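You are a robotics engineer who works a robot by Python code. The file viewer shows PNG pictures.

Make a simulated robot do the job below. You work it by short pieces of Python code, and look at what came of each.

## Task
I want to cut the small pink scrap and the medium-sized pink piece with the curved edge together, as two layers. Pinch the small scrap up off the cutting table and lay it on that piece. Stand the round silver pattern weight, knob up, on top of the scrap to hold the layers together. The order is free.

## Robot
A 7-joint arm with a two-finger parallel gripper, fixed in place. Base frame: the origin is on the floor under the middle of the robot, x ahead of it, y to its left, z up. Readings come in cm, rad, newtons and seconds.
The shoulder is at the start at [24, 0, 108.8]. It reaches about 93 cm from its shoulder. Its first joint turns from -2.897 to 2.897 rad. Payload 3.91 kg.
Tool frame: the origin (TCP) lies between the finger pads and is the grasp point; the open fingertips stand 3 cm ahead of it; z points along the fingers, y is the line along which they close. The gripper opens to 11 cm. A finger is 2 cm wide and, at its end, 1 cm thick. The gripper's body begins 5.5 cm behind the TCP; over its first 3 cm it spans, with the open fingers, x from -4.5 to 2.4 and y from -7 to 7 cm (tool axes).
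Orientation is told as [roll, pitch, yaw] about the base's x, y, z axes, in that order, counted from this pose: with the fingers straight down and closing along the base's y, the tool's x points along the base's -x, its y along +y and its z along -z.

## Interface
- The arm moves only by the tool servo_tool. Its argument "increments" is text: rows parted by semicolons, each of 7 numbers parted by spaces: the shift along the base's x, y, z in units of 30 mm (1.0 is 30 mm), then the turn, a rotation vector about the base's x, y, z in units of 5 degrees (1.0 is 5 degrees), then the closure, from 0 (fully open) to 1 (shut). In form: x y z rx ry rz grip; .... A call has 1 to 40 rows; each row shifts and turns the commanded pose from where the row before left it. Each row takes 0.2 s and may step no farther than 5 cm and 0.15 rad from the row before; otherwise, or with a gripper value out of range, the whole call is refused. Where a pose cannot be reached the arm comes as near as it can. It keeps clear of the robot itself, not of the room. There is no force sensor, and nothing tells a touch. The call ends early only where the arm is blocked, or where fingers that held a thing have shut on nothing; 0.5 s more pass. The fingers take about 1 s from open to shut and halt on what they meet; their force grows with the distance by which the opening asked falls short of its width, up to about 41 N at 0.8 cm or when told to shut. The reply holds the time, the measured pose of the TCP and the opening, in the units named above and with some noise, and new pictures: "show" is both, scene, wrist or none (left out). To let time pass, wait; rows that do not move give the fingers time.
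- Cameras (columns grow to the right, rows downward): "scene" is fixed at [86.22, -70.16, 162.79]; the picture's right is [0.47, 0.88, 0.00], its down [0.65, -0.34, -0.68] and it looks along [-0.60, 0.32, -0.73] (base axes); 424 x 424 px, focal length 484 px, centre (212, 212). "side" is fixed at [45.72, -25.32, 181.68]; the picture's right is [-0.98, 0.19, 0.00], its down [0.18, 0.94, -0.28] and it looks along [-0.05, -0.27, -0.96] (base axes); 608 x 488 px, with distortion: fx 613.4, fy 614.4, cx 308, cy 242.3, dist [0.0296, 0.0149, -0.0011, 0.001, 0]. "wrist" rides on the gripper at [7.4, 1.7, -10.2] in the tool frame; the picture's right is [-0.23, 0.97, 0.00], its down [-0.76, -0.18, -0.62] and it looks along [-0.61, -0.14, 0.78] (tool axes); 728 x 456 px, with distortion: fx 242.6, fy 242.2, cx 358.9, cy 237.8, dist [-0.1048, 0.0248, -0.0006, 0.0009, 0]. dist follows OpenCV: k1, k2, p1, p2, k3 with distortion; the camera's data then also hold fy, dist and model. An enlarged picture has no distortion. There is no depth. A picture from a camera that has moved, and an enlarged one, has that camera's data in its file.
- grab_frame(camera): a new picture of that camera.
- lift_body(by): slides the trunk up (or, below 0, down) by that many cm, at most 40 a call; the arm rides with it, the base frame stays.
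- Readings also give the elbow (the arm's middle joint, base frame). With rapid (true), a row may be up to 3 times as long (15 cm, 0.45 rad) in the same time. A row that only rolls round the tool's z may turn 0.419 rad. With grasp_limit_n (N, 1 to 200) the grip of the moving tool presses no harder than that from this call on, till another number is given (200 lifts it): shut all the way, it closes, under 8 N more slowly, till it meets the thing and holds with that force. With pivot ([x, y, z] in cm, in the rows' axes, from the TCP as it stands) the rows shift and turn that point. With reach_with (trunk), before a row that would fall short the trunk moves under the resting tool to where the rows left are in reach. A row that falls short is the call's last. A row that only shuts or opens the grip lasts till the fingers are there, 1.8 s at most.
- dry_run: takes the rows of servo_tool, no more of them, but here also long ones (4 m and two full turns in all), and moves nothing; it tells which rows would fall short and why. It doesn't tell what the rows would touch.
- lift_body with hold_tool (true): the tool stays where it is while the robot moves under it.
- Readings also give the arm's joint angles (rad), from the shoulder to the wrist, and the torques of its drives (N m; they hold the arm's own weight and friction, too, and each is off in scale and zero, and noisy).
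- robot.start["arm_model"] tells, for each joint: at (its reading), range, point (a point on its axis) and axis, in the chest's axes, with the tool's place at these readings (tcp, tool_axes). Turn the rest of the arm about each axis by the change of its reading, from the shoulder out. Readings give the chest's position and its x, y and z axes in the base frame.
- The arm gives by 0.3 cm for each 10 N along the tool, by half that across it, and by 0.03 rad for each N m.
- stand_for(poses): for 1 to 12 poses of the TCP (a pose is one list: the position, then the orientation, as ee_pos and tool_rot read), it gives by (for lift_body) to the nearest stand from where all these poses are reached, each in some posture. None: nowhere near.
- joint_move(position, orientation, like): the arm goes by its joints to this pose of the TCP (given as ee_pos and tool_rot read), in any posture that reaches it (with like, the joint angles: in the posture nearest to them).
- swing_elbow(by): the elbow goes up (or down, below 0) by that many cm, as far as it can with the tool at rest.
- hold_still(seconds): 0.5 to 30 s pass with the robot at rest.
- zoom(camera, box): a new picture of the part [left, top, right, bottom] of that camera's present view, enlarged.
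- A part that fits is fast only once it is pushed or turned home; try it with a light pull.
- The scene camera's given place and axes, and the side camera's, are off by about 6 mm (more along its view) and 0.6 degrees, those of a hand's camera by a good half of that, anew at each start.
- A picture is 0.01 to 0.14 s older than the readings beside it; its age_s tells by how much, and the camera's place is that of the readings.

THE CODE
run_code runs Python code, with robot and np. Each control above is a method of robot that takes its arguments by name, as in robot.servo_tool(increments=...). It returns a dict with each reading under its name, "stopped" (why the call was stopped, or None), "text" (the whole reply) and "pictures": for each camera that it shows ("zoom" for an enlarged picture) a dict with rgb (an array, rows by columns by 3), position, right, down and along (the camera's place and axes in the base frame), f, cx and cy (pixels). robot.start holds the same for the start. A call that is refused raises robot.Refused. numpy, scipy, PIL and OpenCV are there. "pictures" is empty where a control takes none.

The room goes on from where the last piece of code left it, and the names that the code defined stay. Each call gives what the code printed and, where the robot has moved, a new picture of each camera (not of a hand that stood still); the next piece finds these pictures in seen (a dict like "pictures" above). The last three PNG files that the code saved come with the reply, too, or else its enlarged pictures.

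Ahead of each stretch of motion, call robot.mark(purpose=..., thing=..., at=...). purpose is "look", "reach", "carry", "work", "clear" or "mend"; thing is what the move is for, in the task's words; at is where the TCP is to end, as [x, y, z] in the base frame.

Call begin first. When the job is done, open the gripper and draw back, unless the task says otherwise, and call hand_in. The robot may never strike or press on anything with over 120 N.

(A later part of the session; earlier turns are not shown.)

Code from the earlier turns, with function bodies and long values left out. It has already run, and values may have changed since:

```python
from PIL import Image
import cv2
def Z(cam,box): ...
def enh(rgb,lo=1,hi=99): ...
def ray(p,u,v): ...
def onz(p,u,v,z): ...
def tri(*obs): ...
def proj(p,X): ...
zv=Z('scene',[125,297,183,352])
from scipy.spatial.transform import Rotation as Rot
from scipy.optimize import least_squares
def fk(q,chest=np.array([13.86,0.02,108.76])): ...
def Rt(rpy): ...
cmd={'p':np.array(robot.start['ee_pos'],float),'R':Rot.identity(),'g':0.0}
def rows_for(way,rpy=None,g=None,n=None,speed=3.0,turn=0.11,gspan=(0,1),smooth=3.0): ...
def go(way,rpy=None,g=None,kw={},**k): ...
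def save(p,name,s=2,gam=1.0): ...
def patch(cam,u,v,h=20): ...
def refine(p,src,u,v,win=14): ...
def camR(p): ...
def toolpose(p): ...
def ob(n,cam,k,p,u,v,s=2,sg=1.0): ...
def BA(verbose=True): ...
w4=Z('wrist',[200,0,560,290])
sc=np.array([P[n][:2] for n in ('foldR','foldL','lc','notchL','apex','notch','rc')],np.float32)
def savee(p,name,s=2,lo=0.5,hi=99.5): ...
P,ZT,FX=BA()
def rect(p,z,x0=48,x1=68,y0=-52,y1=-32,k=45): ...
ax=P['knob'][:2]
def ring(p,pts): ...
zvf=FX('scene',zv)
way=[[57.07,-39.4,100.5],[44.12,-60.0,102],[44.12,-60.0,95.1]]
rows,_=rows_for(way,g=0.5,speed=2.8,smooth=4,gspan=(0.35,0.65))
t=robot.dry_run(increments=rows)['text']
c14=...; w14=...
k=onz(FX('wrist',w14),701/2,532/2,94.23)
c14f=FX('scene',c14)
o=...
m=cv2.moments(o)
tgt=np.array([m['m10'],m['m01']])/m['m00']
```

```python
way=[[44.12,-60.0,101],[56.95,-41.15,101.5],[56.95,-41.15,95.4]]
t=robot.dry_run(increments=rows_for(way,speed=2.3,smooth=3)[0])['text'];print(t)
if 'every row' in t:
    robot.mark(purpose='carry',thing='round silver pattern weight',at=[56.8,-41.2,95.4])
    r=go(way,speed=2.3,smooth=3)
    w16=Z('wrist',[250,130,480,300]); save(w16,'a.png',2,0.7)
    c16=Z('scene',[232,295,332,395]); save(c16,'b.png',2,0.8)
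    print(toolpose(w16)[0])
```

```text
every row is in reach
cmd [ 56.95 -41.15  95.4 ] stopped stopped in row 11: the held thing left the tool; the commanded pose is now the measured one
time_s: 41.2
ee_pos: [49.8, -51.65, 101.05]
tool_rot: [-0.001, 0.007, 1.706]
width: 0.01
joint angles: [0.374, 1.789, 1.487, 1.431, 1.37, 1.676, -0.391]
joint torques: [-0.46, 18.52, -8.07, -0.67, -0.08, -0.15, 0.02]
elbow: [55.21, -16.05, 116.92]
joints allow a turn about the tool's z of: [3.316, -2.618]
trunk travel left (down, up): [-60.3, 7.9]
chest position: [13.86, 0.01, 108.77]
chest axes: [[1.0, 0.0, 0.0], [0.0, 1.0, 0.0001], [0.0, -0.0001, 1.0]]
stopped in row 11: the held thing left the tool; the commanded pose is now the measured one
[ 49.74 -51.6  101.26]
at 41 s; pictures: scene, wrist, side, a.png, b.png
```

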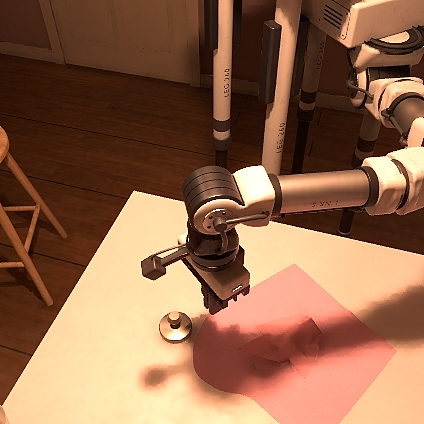

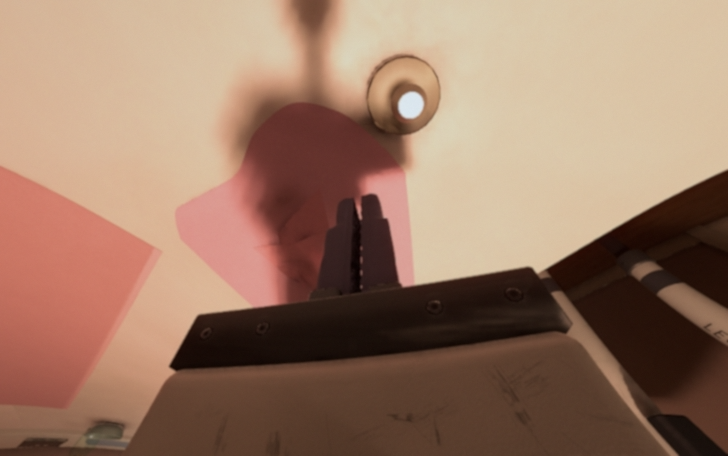

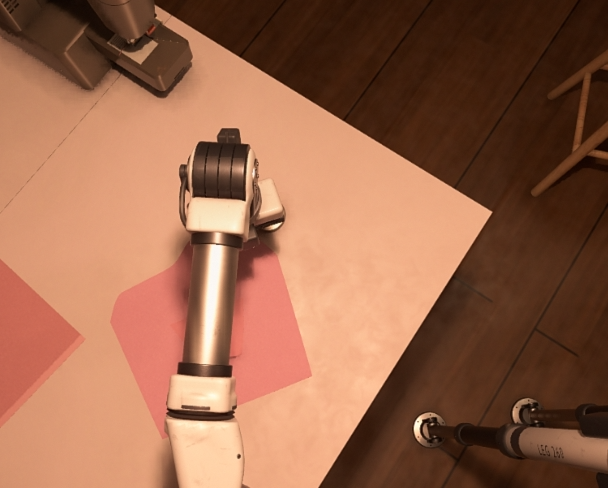

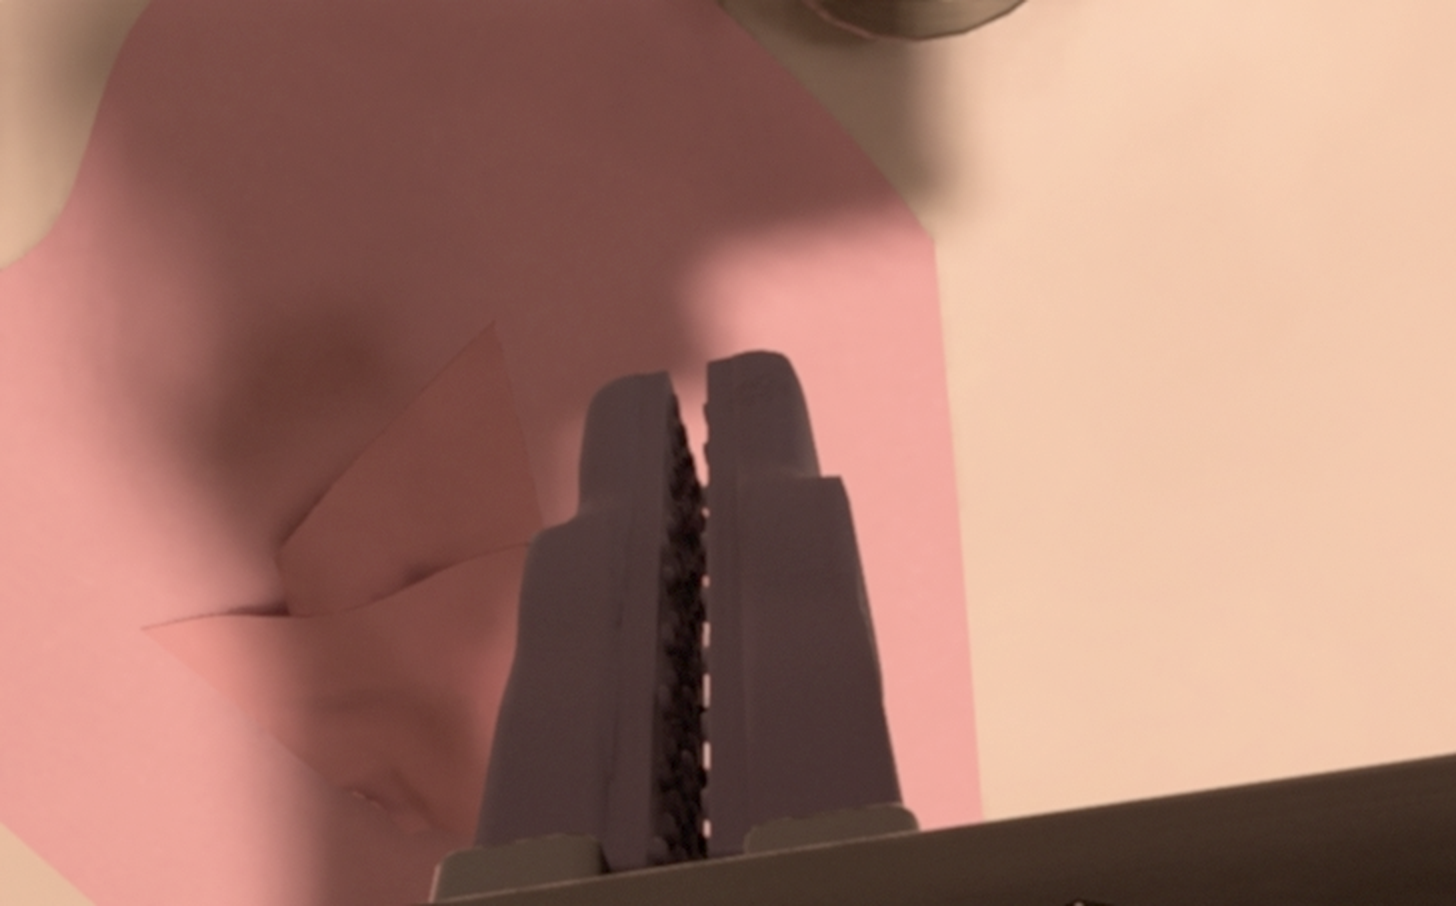

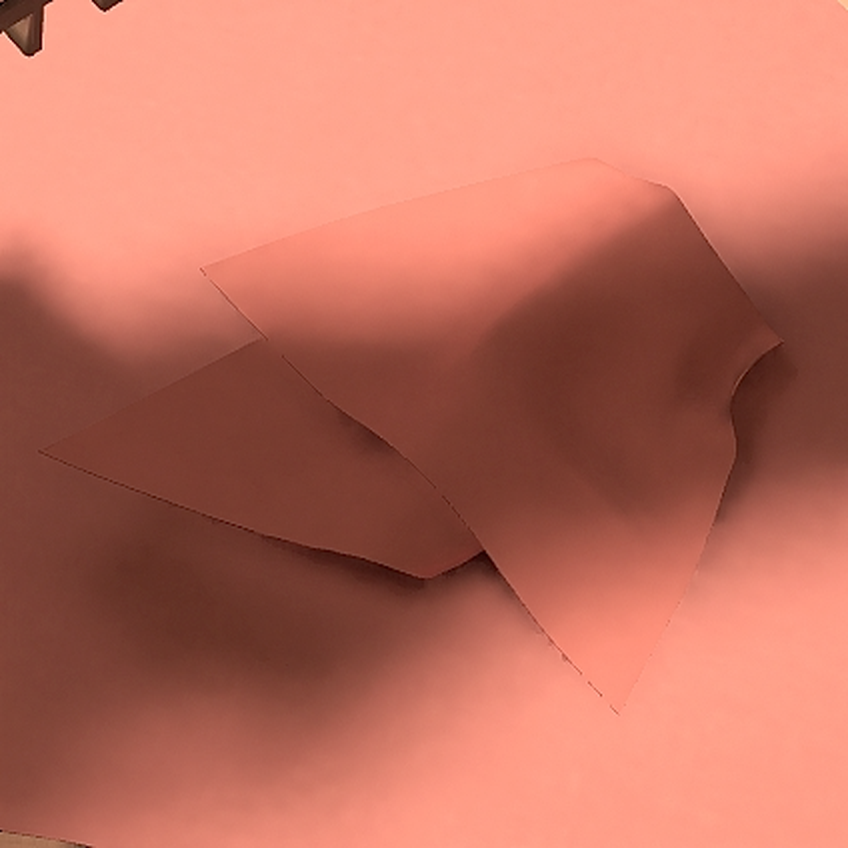

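```python
cmd['p']=(np.array(r['ee_pos'])+toolpose(w16)[0])/2;cmd['R']=Rot.from_euler('xyz',r['tool_rot']);cmd['g']=1.0
w17=Z('wrist',[340,40,470,150]); save(w17,'a.png',2,0.8)
c17=Z('scene',[147,299,205,355]); save(c17,'b.png',2,0.8)
a=(255*(w4['rgb'][310:445,415:580]/255.)**0.7).astype(np.uint8);Image.fromarray(a).resize((165*6,135*6),Image.LANCZOS).save('c.png')
print(toolpose(w17)[0],toolpose(seen['wrist'])[0])
```

```text
[ 49.74 -51.6  101.26] [ 49.74 -51.6  101.26]
at 41 s; pictures: a.png, b.png, c.png
```

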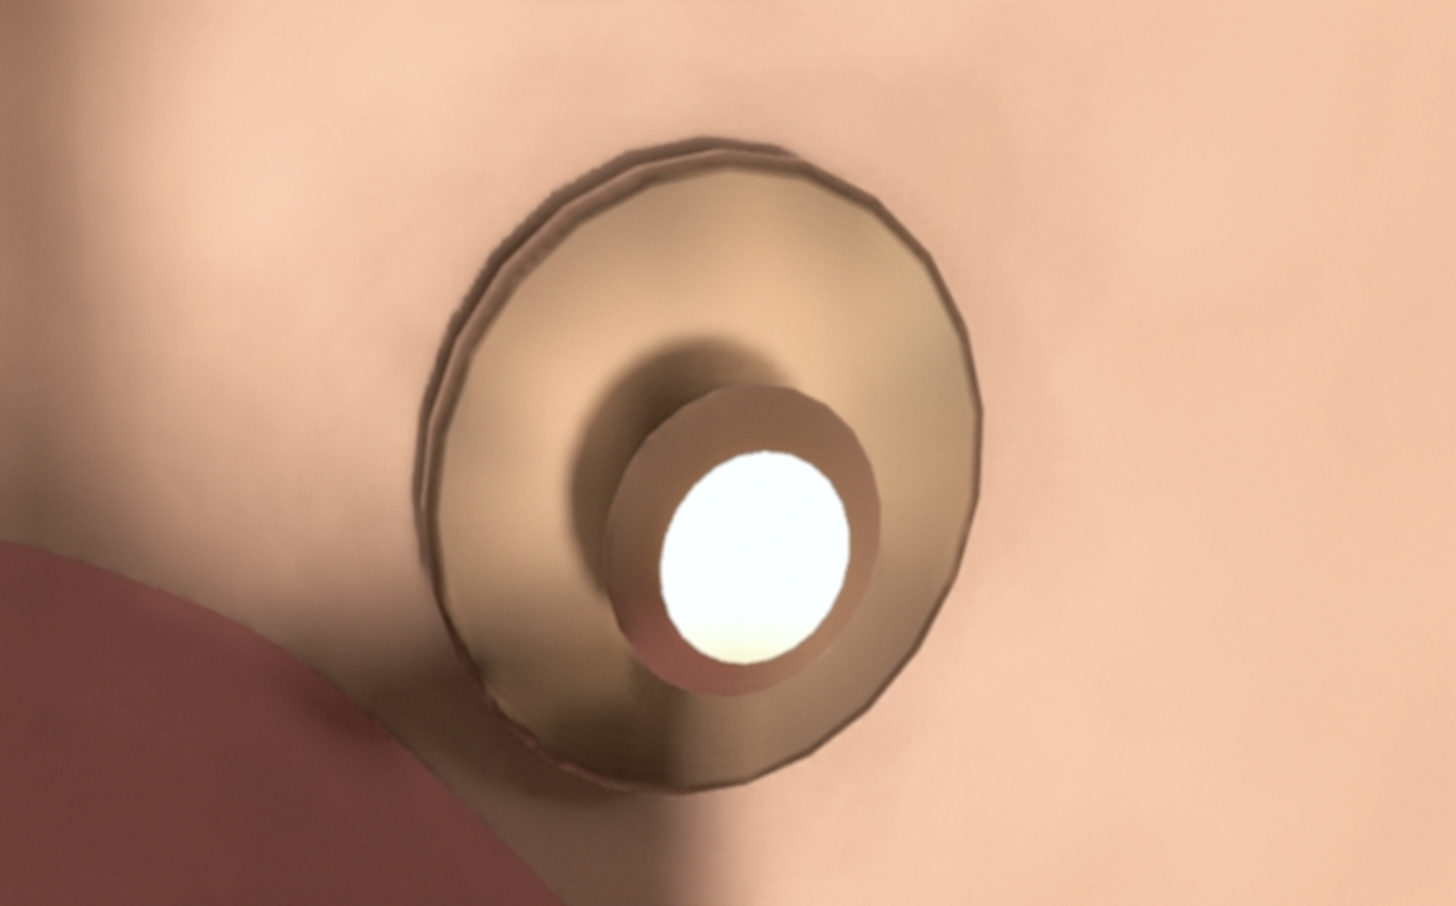

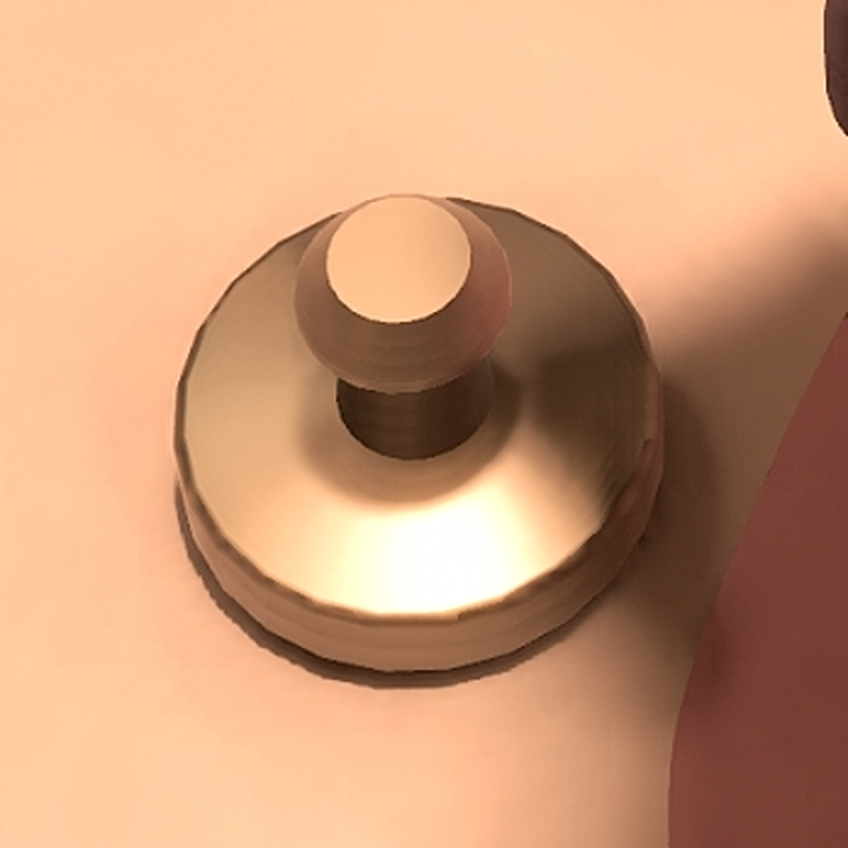

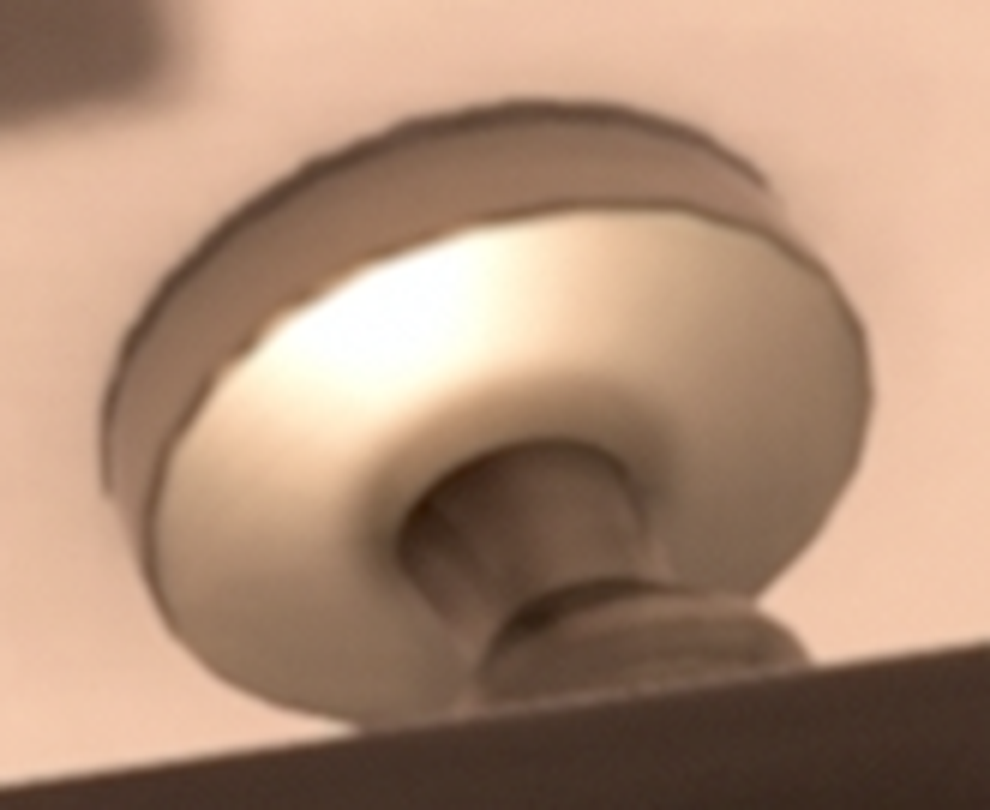

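```python
k1=onz(FX('wrist',w17),755/2,558/2,94.23);k2=onz(FX('scene',c17),399/2,259/2,94.23);print(k1,k2)
wf=FX('wrist',w17)
rim=np.array([onz(wf,u/2,v/2,91.05)[:2] for u,v in [(983,410),(934,260),(878,199),(725,151),(505,263),(427,500),(485,700),(680,794),(812,753),(918,648)]])
fit=least_squares(lambda x:np.linalg.norm(rim-x[:2],axis=1)-x[2],[46,-56,2.7]);print(fit.x,fit.fun)
wc=(k1[:2]+k2[:2]+fit.x[:2])/3;print(wc)
yaw=np.radians(65)
way=[[wc[0]+.1,wc[1],99.5],[wc[0]+.1,wc[1],94.2]]
kw=dict(g=1-7.4/11,n=16,gspan=(0,0.25),smooth=2.5)
t=robot.dry_run(increments=rows_for(way,[0,0,yaw],**kw)[0])['text'];print(t)
if 'every row' in t and np.linalg.norm(k1-k2)<0.4:
    robot.mark(purpose='mend',thing='round silver pattern weight',at=[float(wc[0]),float(wc[1]),93.15])
    r=go(way,[0,0,yaw],**kw)
    w18=Z('wrist',[250,130,480,300]); save(w18,'a.png',2,0.7)
    c18=Z('scene',[135,285,225,375]); save(c18,'b.png',2,0.7)
    print(toolpose(w18)[0])
```

```text
[ 46.07 -56.83  94.23] [ 46.06 -56.9   94.23]
[ 46.09 -56.86   2.78] [ 0.01 -0.   -0.01 -0.02  0.05 -0.03 -0.    0.    0.01 -0.  ]
[ 46.07 -56.86]
every row is in reach
cmd [ 46.17 -56.86  94.2 ] stopped None
time_s: 44.9
ee_pos: [46.15, -56.83, 94.0]
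tool_rot: [0.0, -0.002, 1.138]
width: 7.35
joint angles: [0.539, 1.684, 1.564, 1.314, 1.464, 1.607, 0.147]
joint torques: [-1.26, 20.78, -8.03, 0.0, -0.1, 0.05, 0.07]
elbow: [52.97, -21.46, 113.06]
joints allow a turn about the tool's z of: [2.793, -3.142]
trunk travel left (down, up): [-60.3, 7.9]
chest position: [13.86, 0.02, 108.77]
chest axes: [[1.0, 0.0, 0.0], [0.0, 1.0, 0.0], [0.0, 0.0, 1.0]]
[ 46.12 -56.69  94.24]
at 45 s; pictures: scene, wrist, side, a.png, b.png
```

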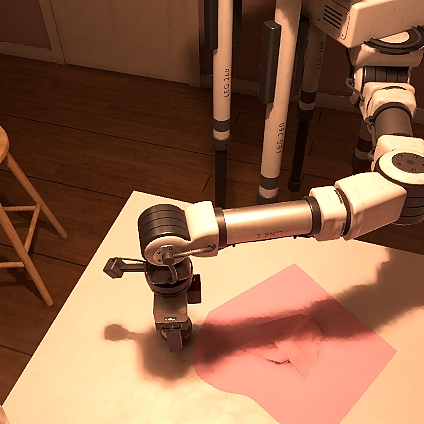

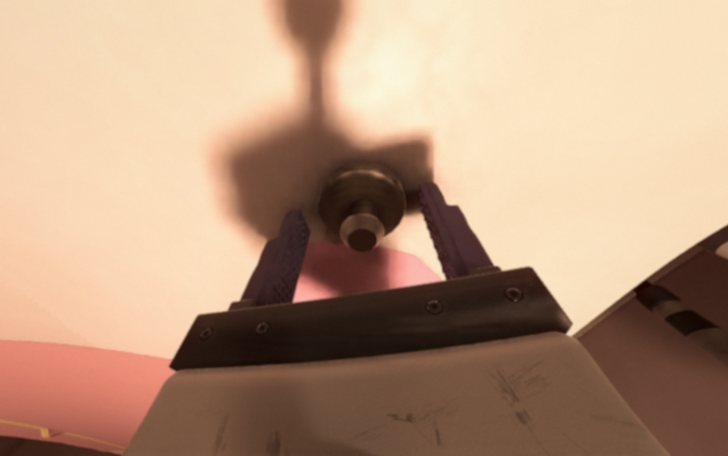

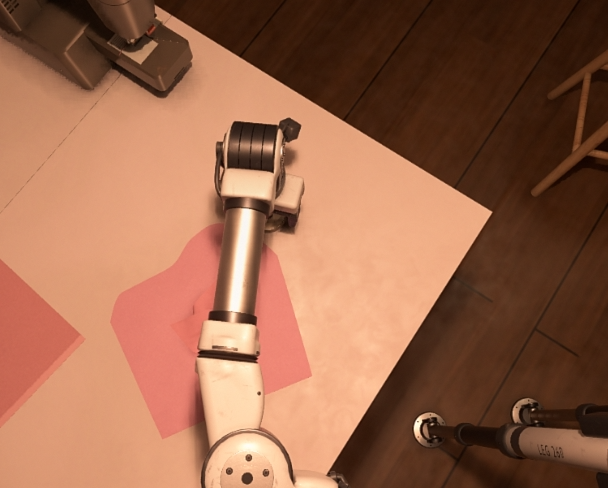

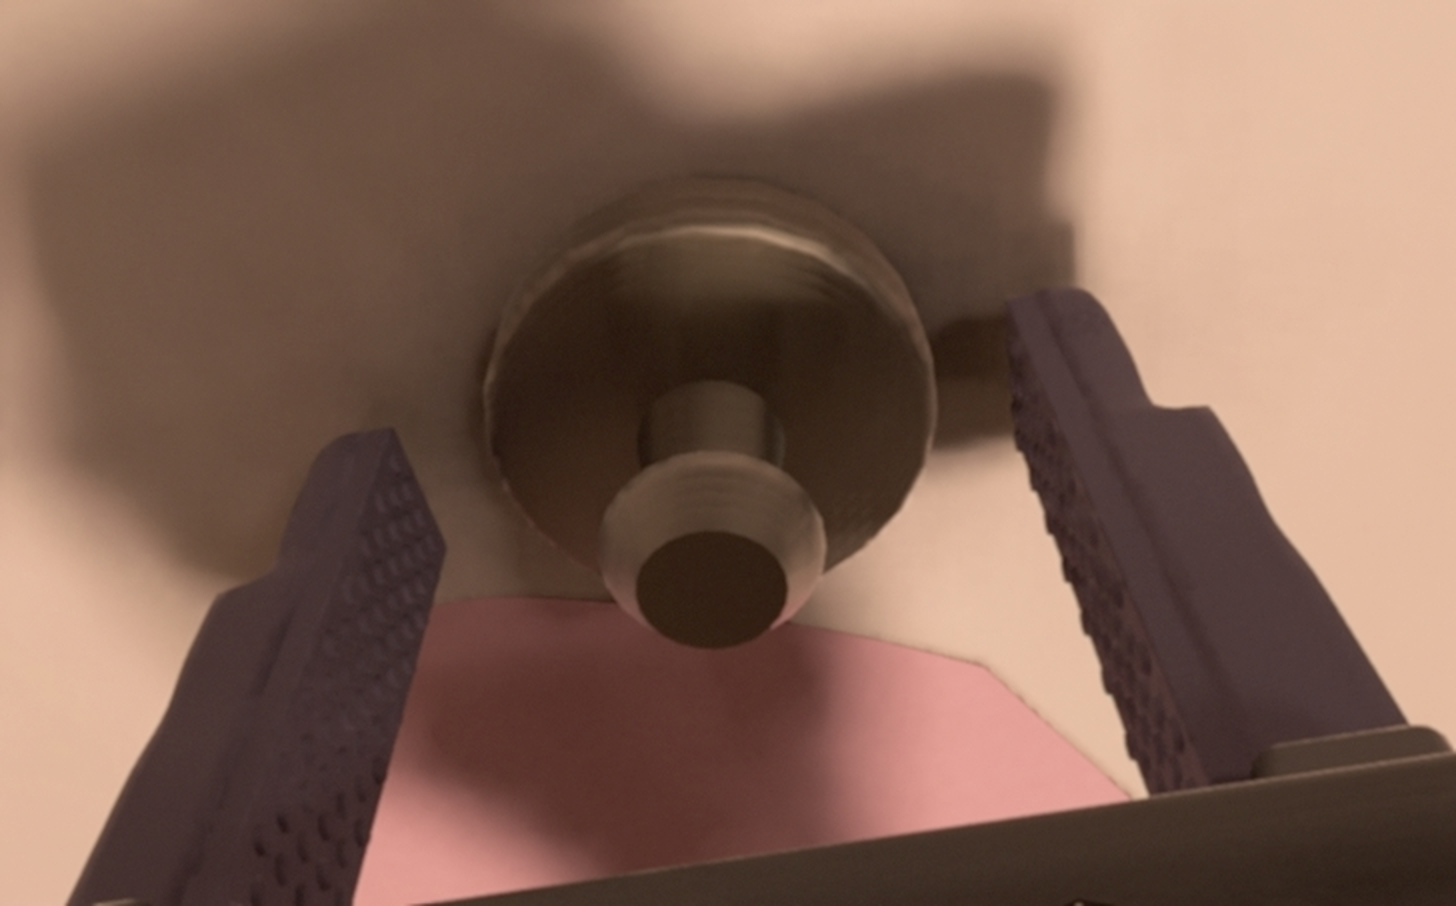

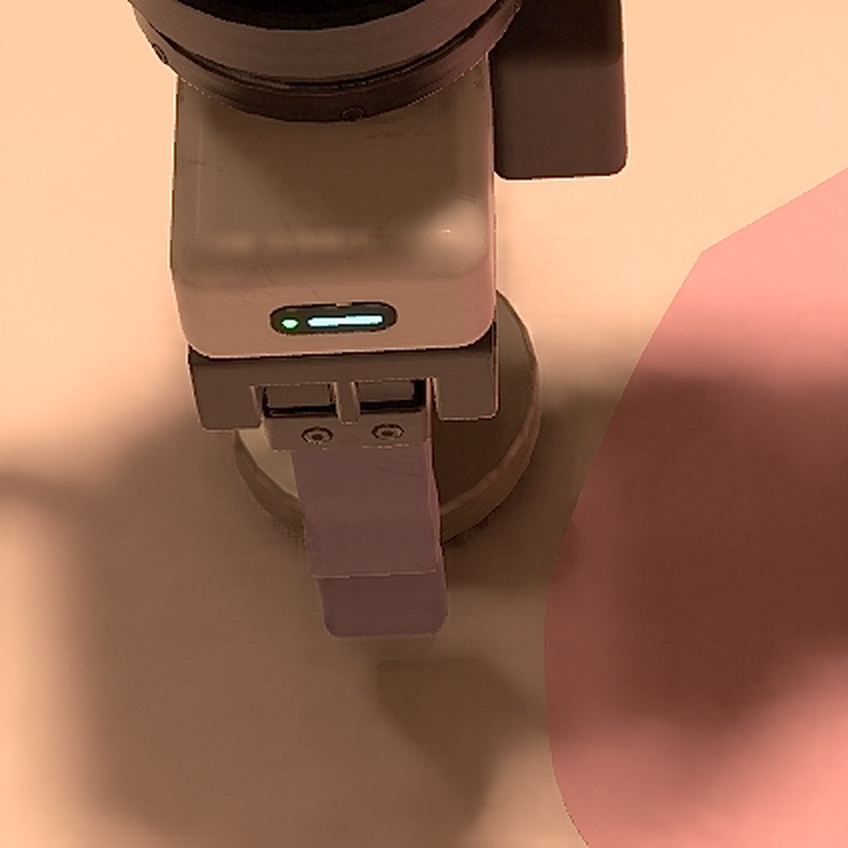

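```python
k=onz(FX('wrist',w18),712/2,589/2,94.23);rel=k-toolpose(w18)[0];print(rel)
robot.mark(purpose='mend',thing='round silver pattern weight',at=[46.1,-56.9,93.1])
p=cmd['p']+[rel[0]*0.7,rel[1]*0.7,-1.08]
rows,new=rows_for([p],n=3)
r=robot.servo_tool(increments=rows+'; 0 0 0 0 0 0 1',grasp_limit_n=200);cmd.update(new);cmd['g']=1.0;print(r['stopped'],r['text'])
zg=cmd['p'][2]
w19=Z('wrist',[250,130,480,300]); save(w19,'a.png',2,0.7)
if 5.1<r['width']<5.8:
    robot.mark(purpose='carry',thing='round silver pattern weight',at=[46.1,-56.9,94.6])
    r=go([cmd['p']+[0,0,1.5]],n=4)
    w20=Z('wrist',[250,130,480,300]); save(w20,'b.png',2,0.7)
    c20=Z('scene',[135,285,225,375]); save(c20,'c.png',2,0.7)
```

```text
[-0.02  0.04 -0.01]
None time_s: 46.7
ee_pos: [46.18, -56.89, 93.06]
tool_rot: [0.0, -0.003, 1.138]
width: 5.45
joint angles: [0.538, 1.67, 1.574, 1.318, 1.473, 1.593, 0.148]
joint torques: [-0.26, 20.55, -8.36, 0.07, -0.09, -0.05, 0.1]
elbow: [53.21, -21.44, 112.29]
joints allow a turn about the tool's z of: [2.793, -3.142]
trunk travel left (down, up): [-60.3, 7.9]
chest position: [13.86, 0.02, 108.77]
chest axes: [[1.0, 0.0, 0.0], [0.0, 1.0, 0.0], [0.0, 0.0, 1.0]]
cmd [ 46.16 -56.83  94.62] stopped None
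time_s: 48.0
ee_pos: [46.2, -56.75, 94.45]
tool_rot: [0.0, -0.003, 1.136]
width: 5.45
joint angles: [0.539, 1.691, 1.56, 1.312, 1.457, 1.613, 0.152]
joint torques: [-0.21, 21.92, -8.53, -0.4, -0.13, 0.08, 0.11]
elbow: [52.84, -21.31, 113.42]
joints allow a turn about the tool's z of: [2.793, -3.142]
trunk travel left (down, up): [-60.3, 7.9]
chest position: [13.87, 0.01, 108.77]
chest axes: [[1.0, 0.0, -0.0002], [0.0, 1.0, 0.0002], [0.0002, -0.0002, 1.0]]
at 48 s; pictures: scene, wrist, side, a.png, b.png, c.png
```

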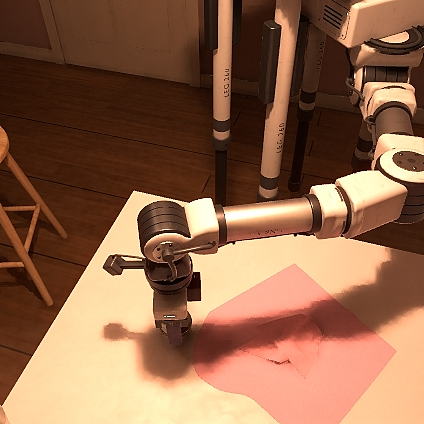

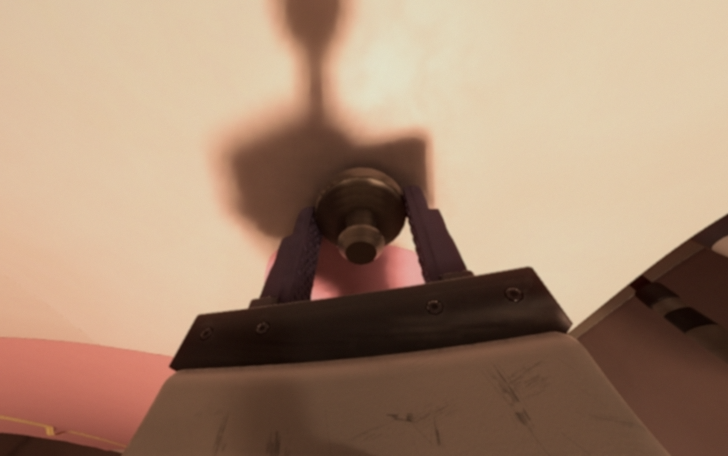

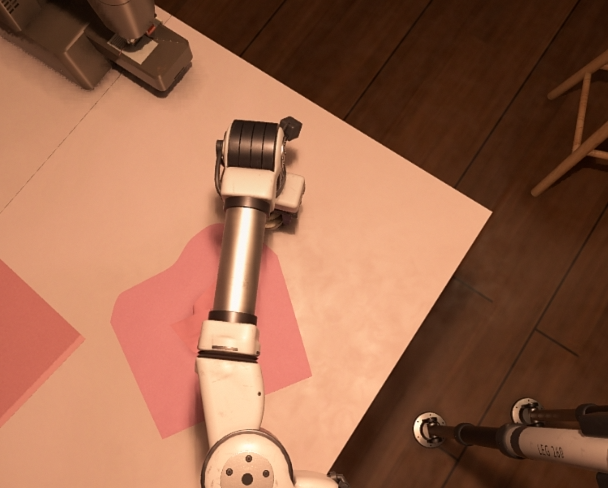

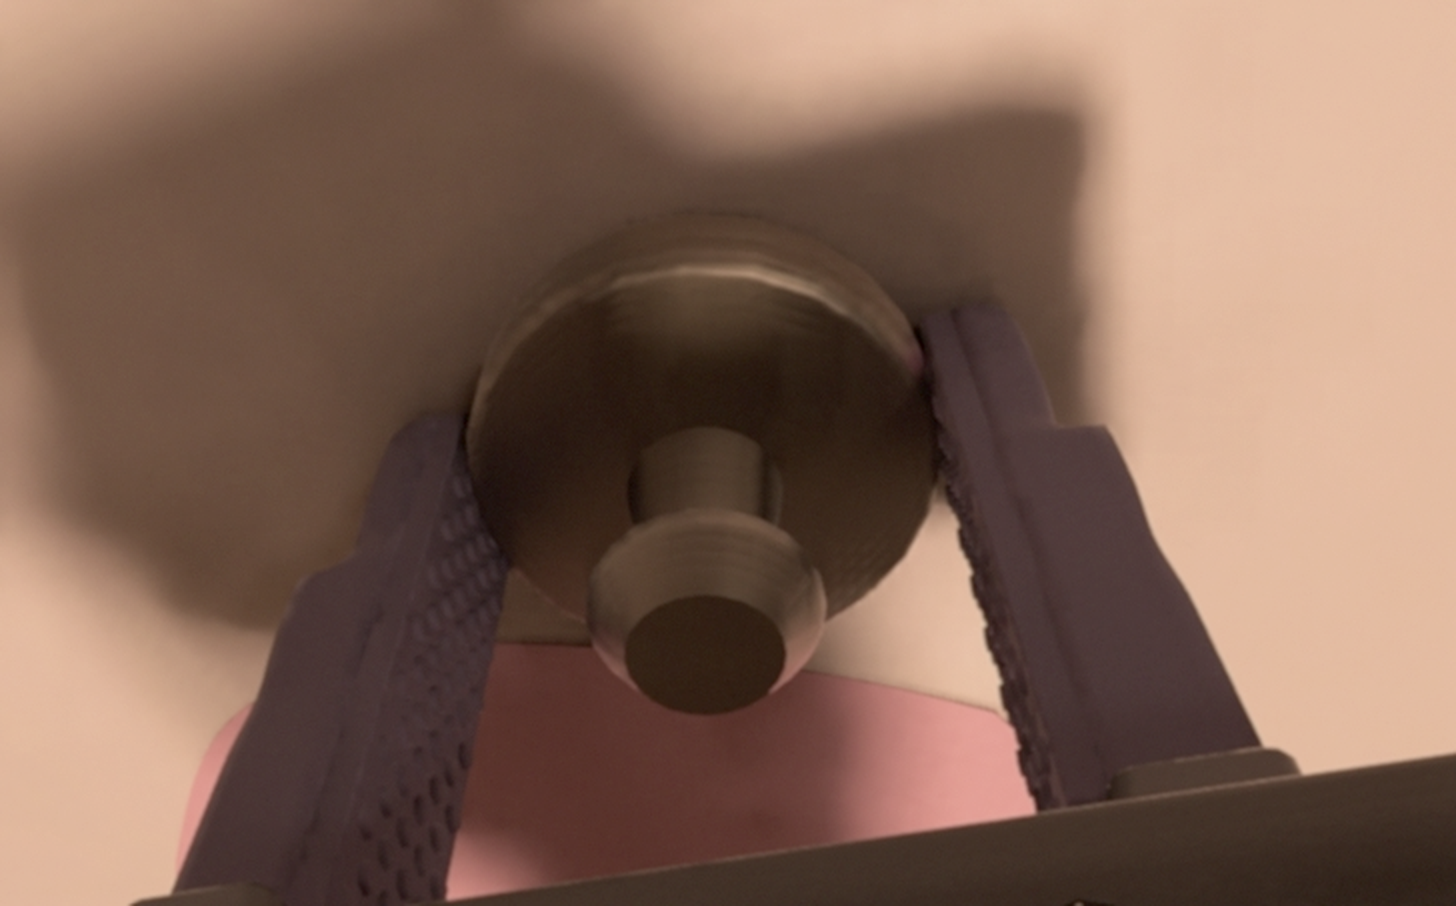

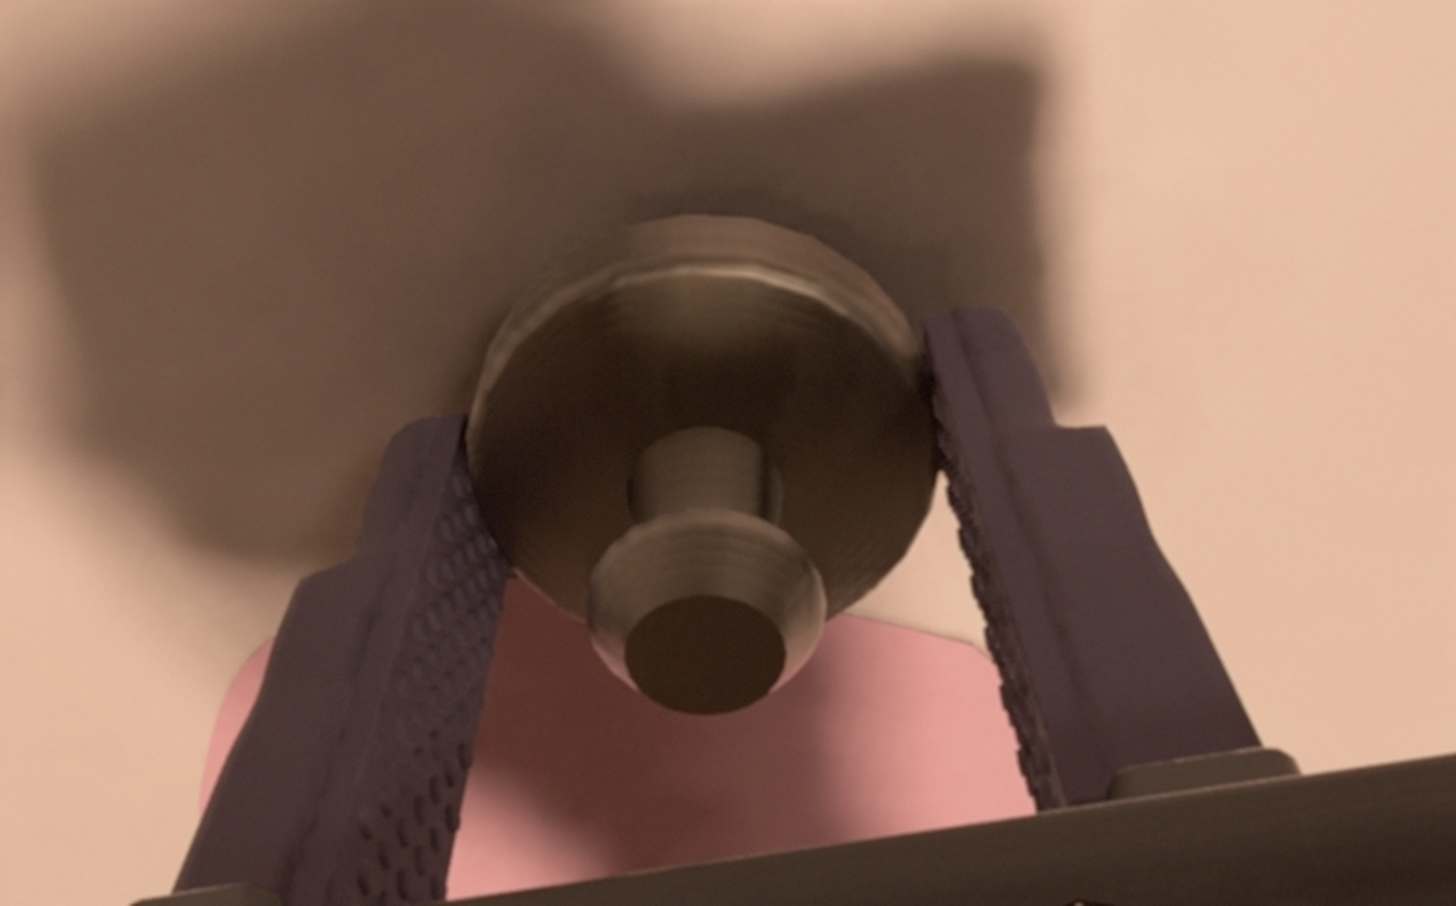

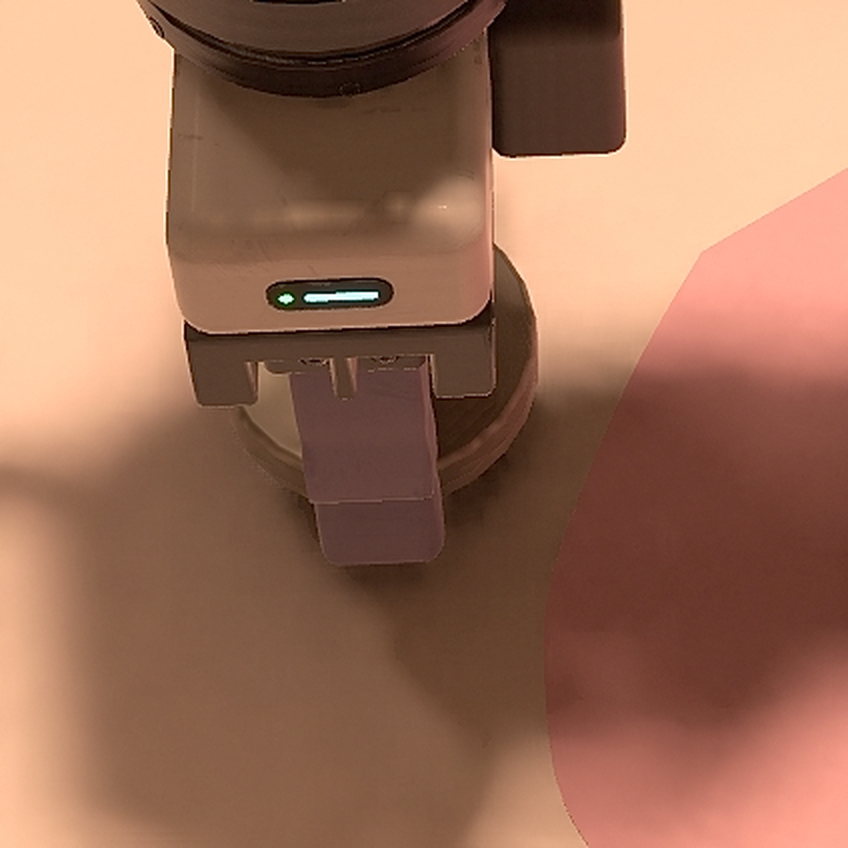

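```python
way=[[48,-54.2,96.7],[56.85,-41.2,97.0],[56.85,-41.2,zg+0.38]]
t=robot.dry_run(increments=rows_for(way,speed=1.8,smooth=2)[0])['text'];print(t)
if 'every row' in t:
    robot.mark(purpose='carry',thing='round silver pattern weight',at=[56.8,-41.2,93.5])
    r=go(way,speed=1.8,smooth=2)
    w21=Z('wrist',[250,130,480,300]); save(w21,'a.png',2,0.7)
    c21=Z('scene',[232,295,332,395]); save(c21,'b.png',2,0.8)
    print(toolpose(w21)[0])
```

```text
every row is in reach
cmd [ 56.85 -41.2   93.5 ] stopped None
time_s: 52.0
ee_pos: [56.93, -41.22, 93.33]
tool_rot: [0.0, -0.003, 1.136]
width: 5.45
joint angles: [0.049, 1.667, 1.527, 1.689, 1.471, 1.604, 0.265]
joint torques: [-0.19, 18.07, -9.52, 0.13, 0.01, -0.04, 0.09]
elbow: [59.45, -5.06, 112.6]
joints allow a turn about the tool's z of: [2.618, -3.316]
trunk travel left (down, up): [-60.3, 7.9]
chest position: [13.87, 0.01, 108.81]
chest axes: [[1.0, 0.0, -0.0001], [0.0, 1.0, 0.0001], [0.0001, -0.0001, 1.0]]
[ 56.92 -41.07  93.58]
at 52 s; pictures: scene, wrist, side, a.png, b.png
```

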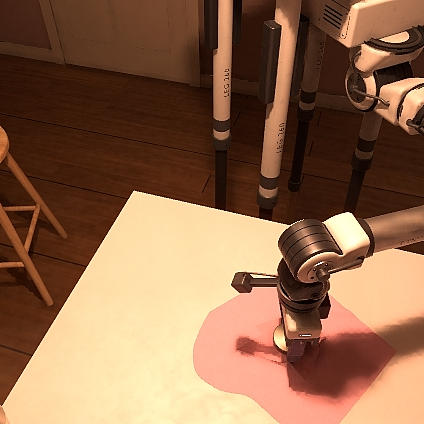

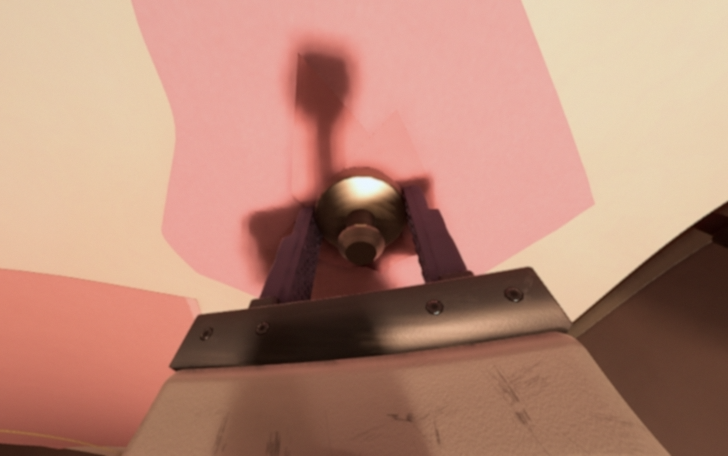

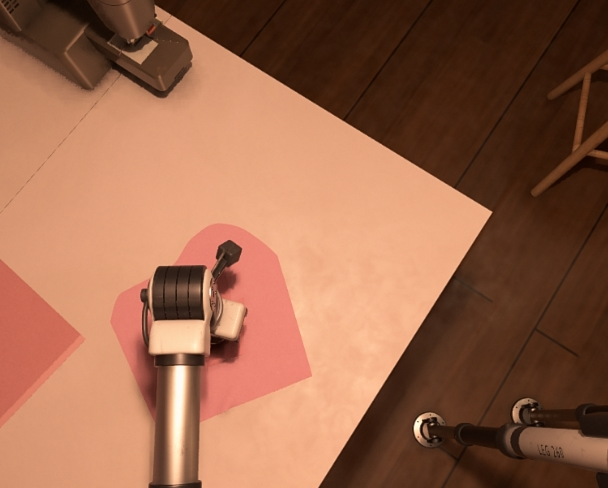

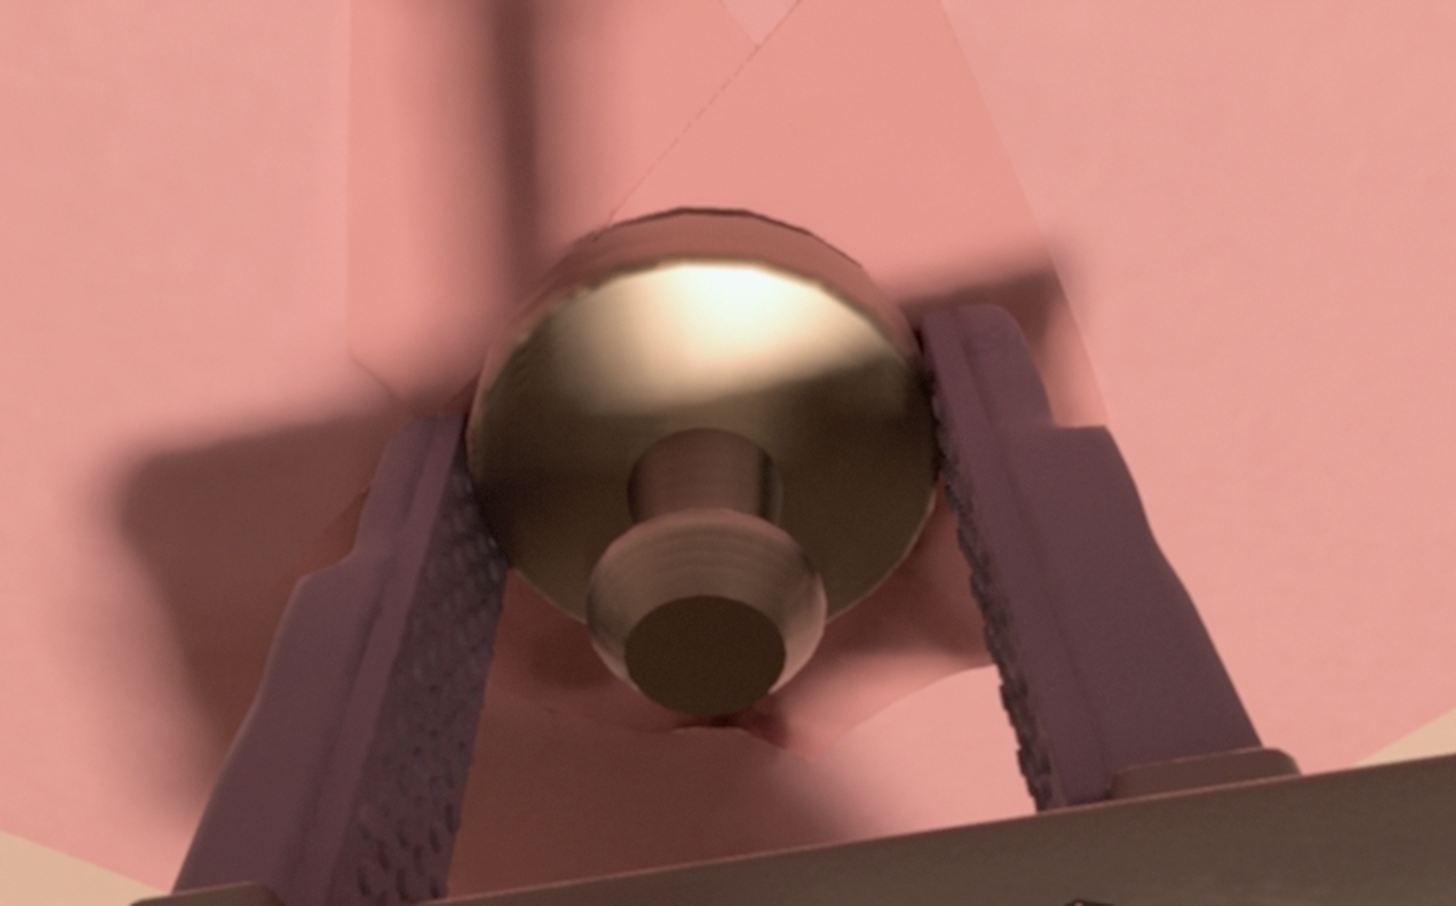

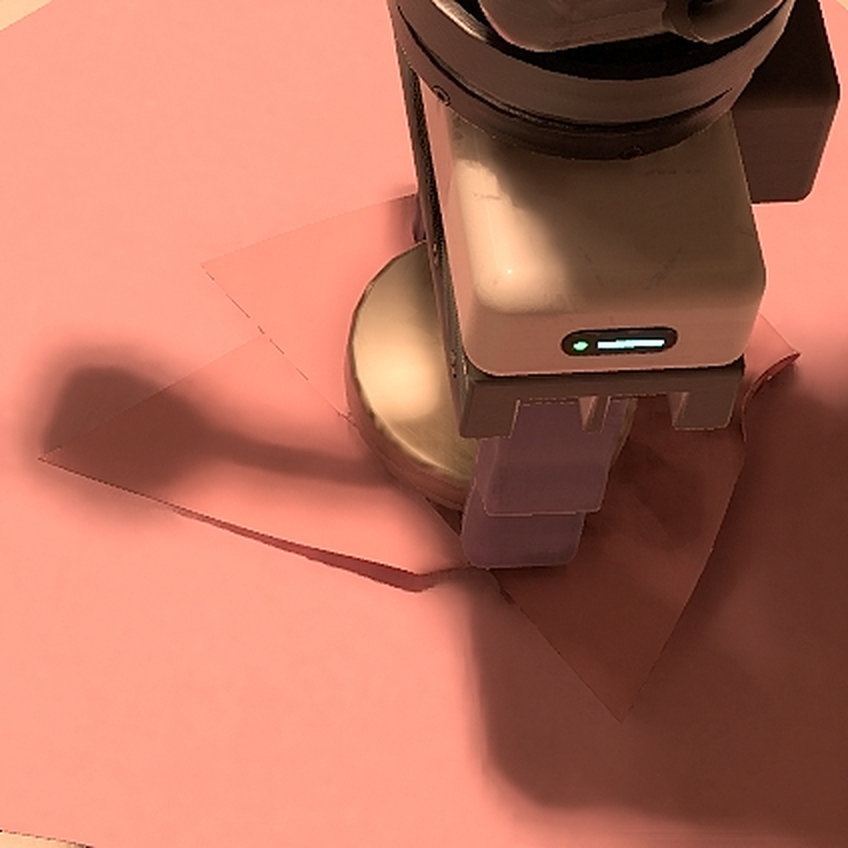

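```python
r=robot.servo_tool(increments='0 0 -0.035 0 0 0 1');cmd['p']=cmd['p']+[0,0,-0.105];print(r['ee_pos'],r['joint torques'])
robot.mark(purpose='clear',thing='round silver pattern weight',at=[44,-41,110])
g=1-6.8/11
r=robot.servo_tool(increments=f'0 0 0 0 0 0 {g:.4f}');cmd['g']=g;print(r['stopped'],r['width'])
way=[[56.85,-41.2,104],[44,-41,110]]
t=robot.dry_run(increments=rows_for(way,speed=2.6,smooth=4)[0])['text'];print(t)
if 'every row' in t and r['width']>6.3:
    r=go(way,speed=2.6,smooth=4)
    c22=Z('scene',[232,295,332,395]); save(c22,'a.png',2,1)
    s22=Z('side',[160,262,260,368]); save(s22,'b.png',2,1)
```

```text
[56.93, -41.19, 93.38] [-0.61, 18.21, -9.15, 0.3, 0.0, -0.11, 0.02]
None 6.82
every row is in reach
cmd [ 44. -41. 110.] stopped None
time_s: 56.4
ee_pos: [44.15, -41.0, 109.96]
tool_rot: [0.0, -0.003, 1.136]
width: 6.82
joint angles: [0.145, 1.911, 1.267, 1.789, 1.164, 1.777, -0.023]
joint torques: [-0.09, 15.44, -7.52, -1.8, -0.05, -0.04, 0.1]
elbow: [56.88, -8.08, 121.84]
joints allow a turn about the tool's z of: [2.967, -2.967]
trunk travel left (down, up): [-60.3, 7.9]
chest position: [13.87, 0.01, 108.76]
chest axes: [[1.0, 0.0, -0.0001], [0.0, 1.0, 0.0001], [0.0001, -0.0001, 1.0]]
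at 56 s; pictures: scene, wrist, side, a.png, b.png
```

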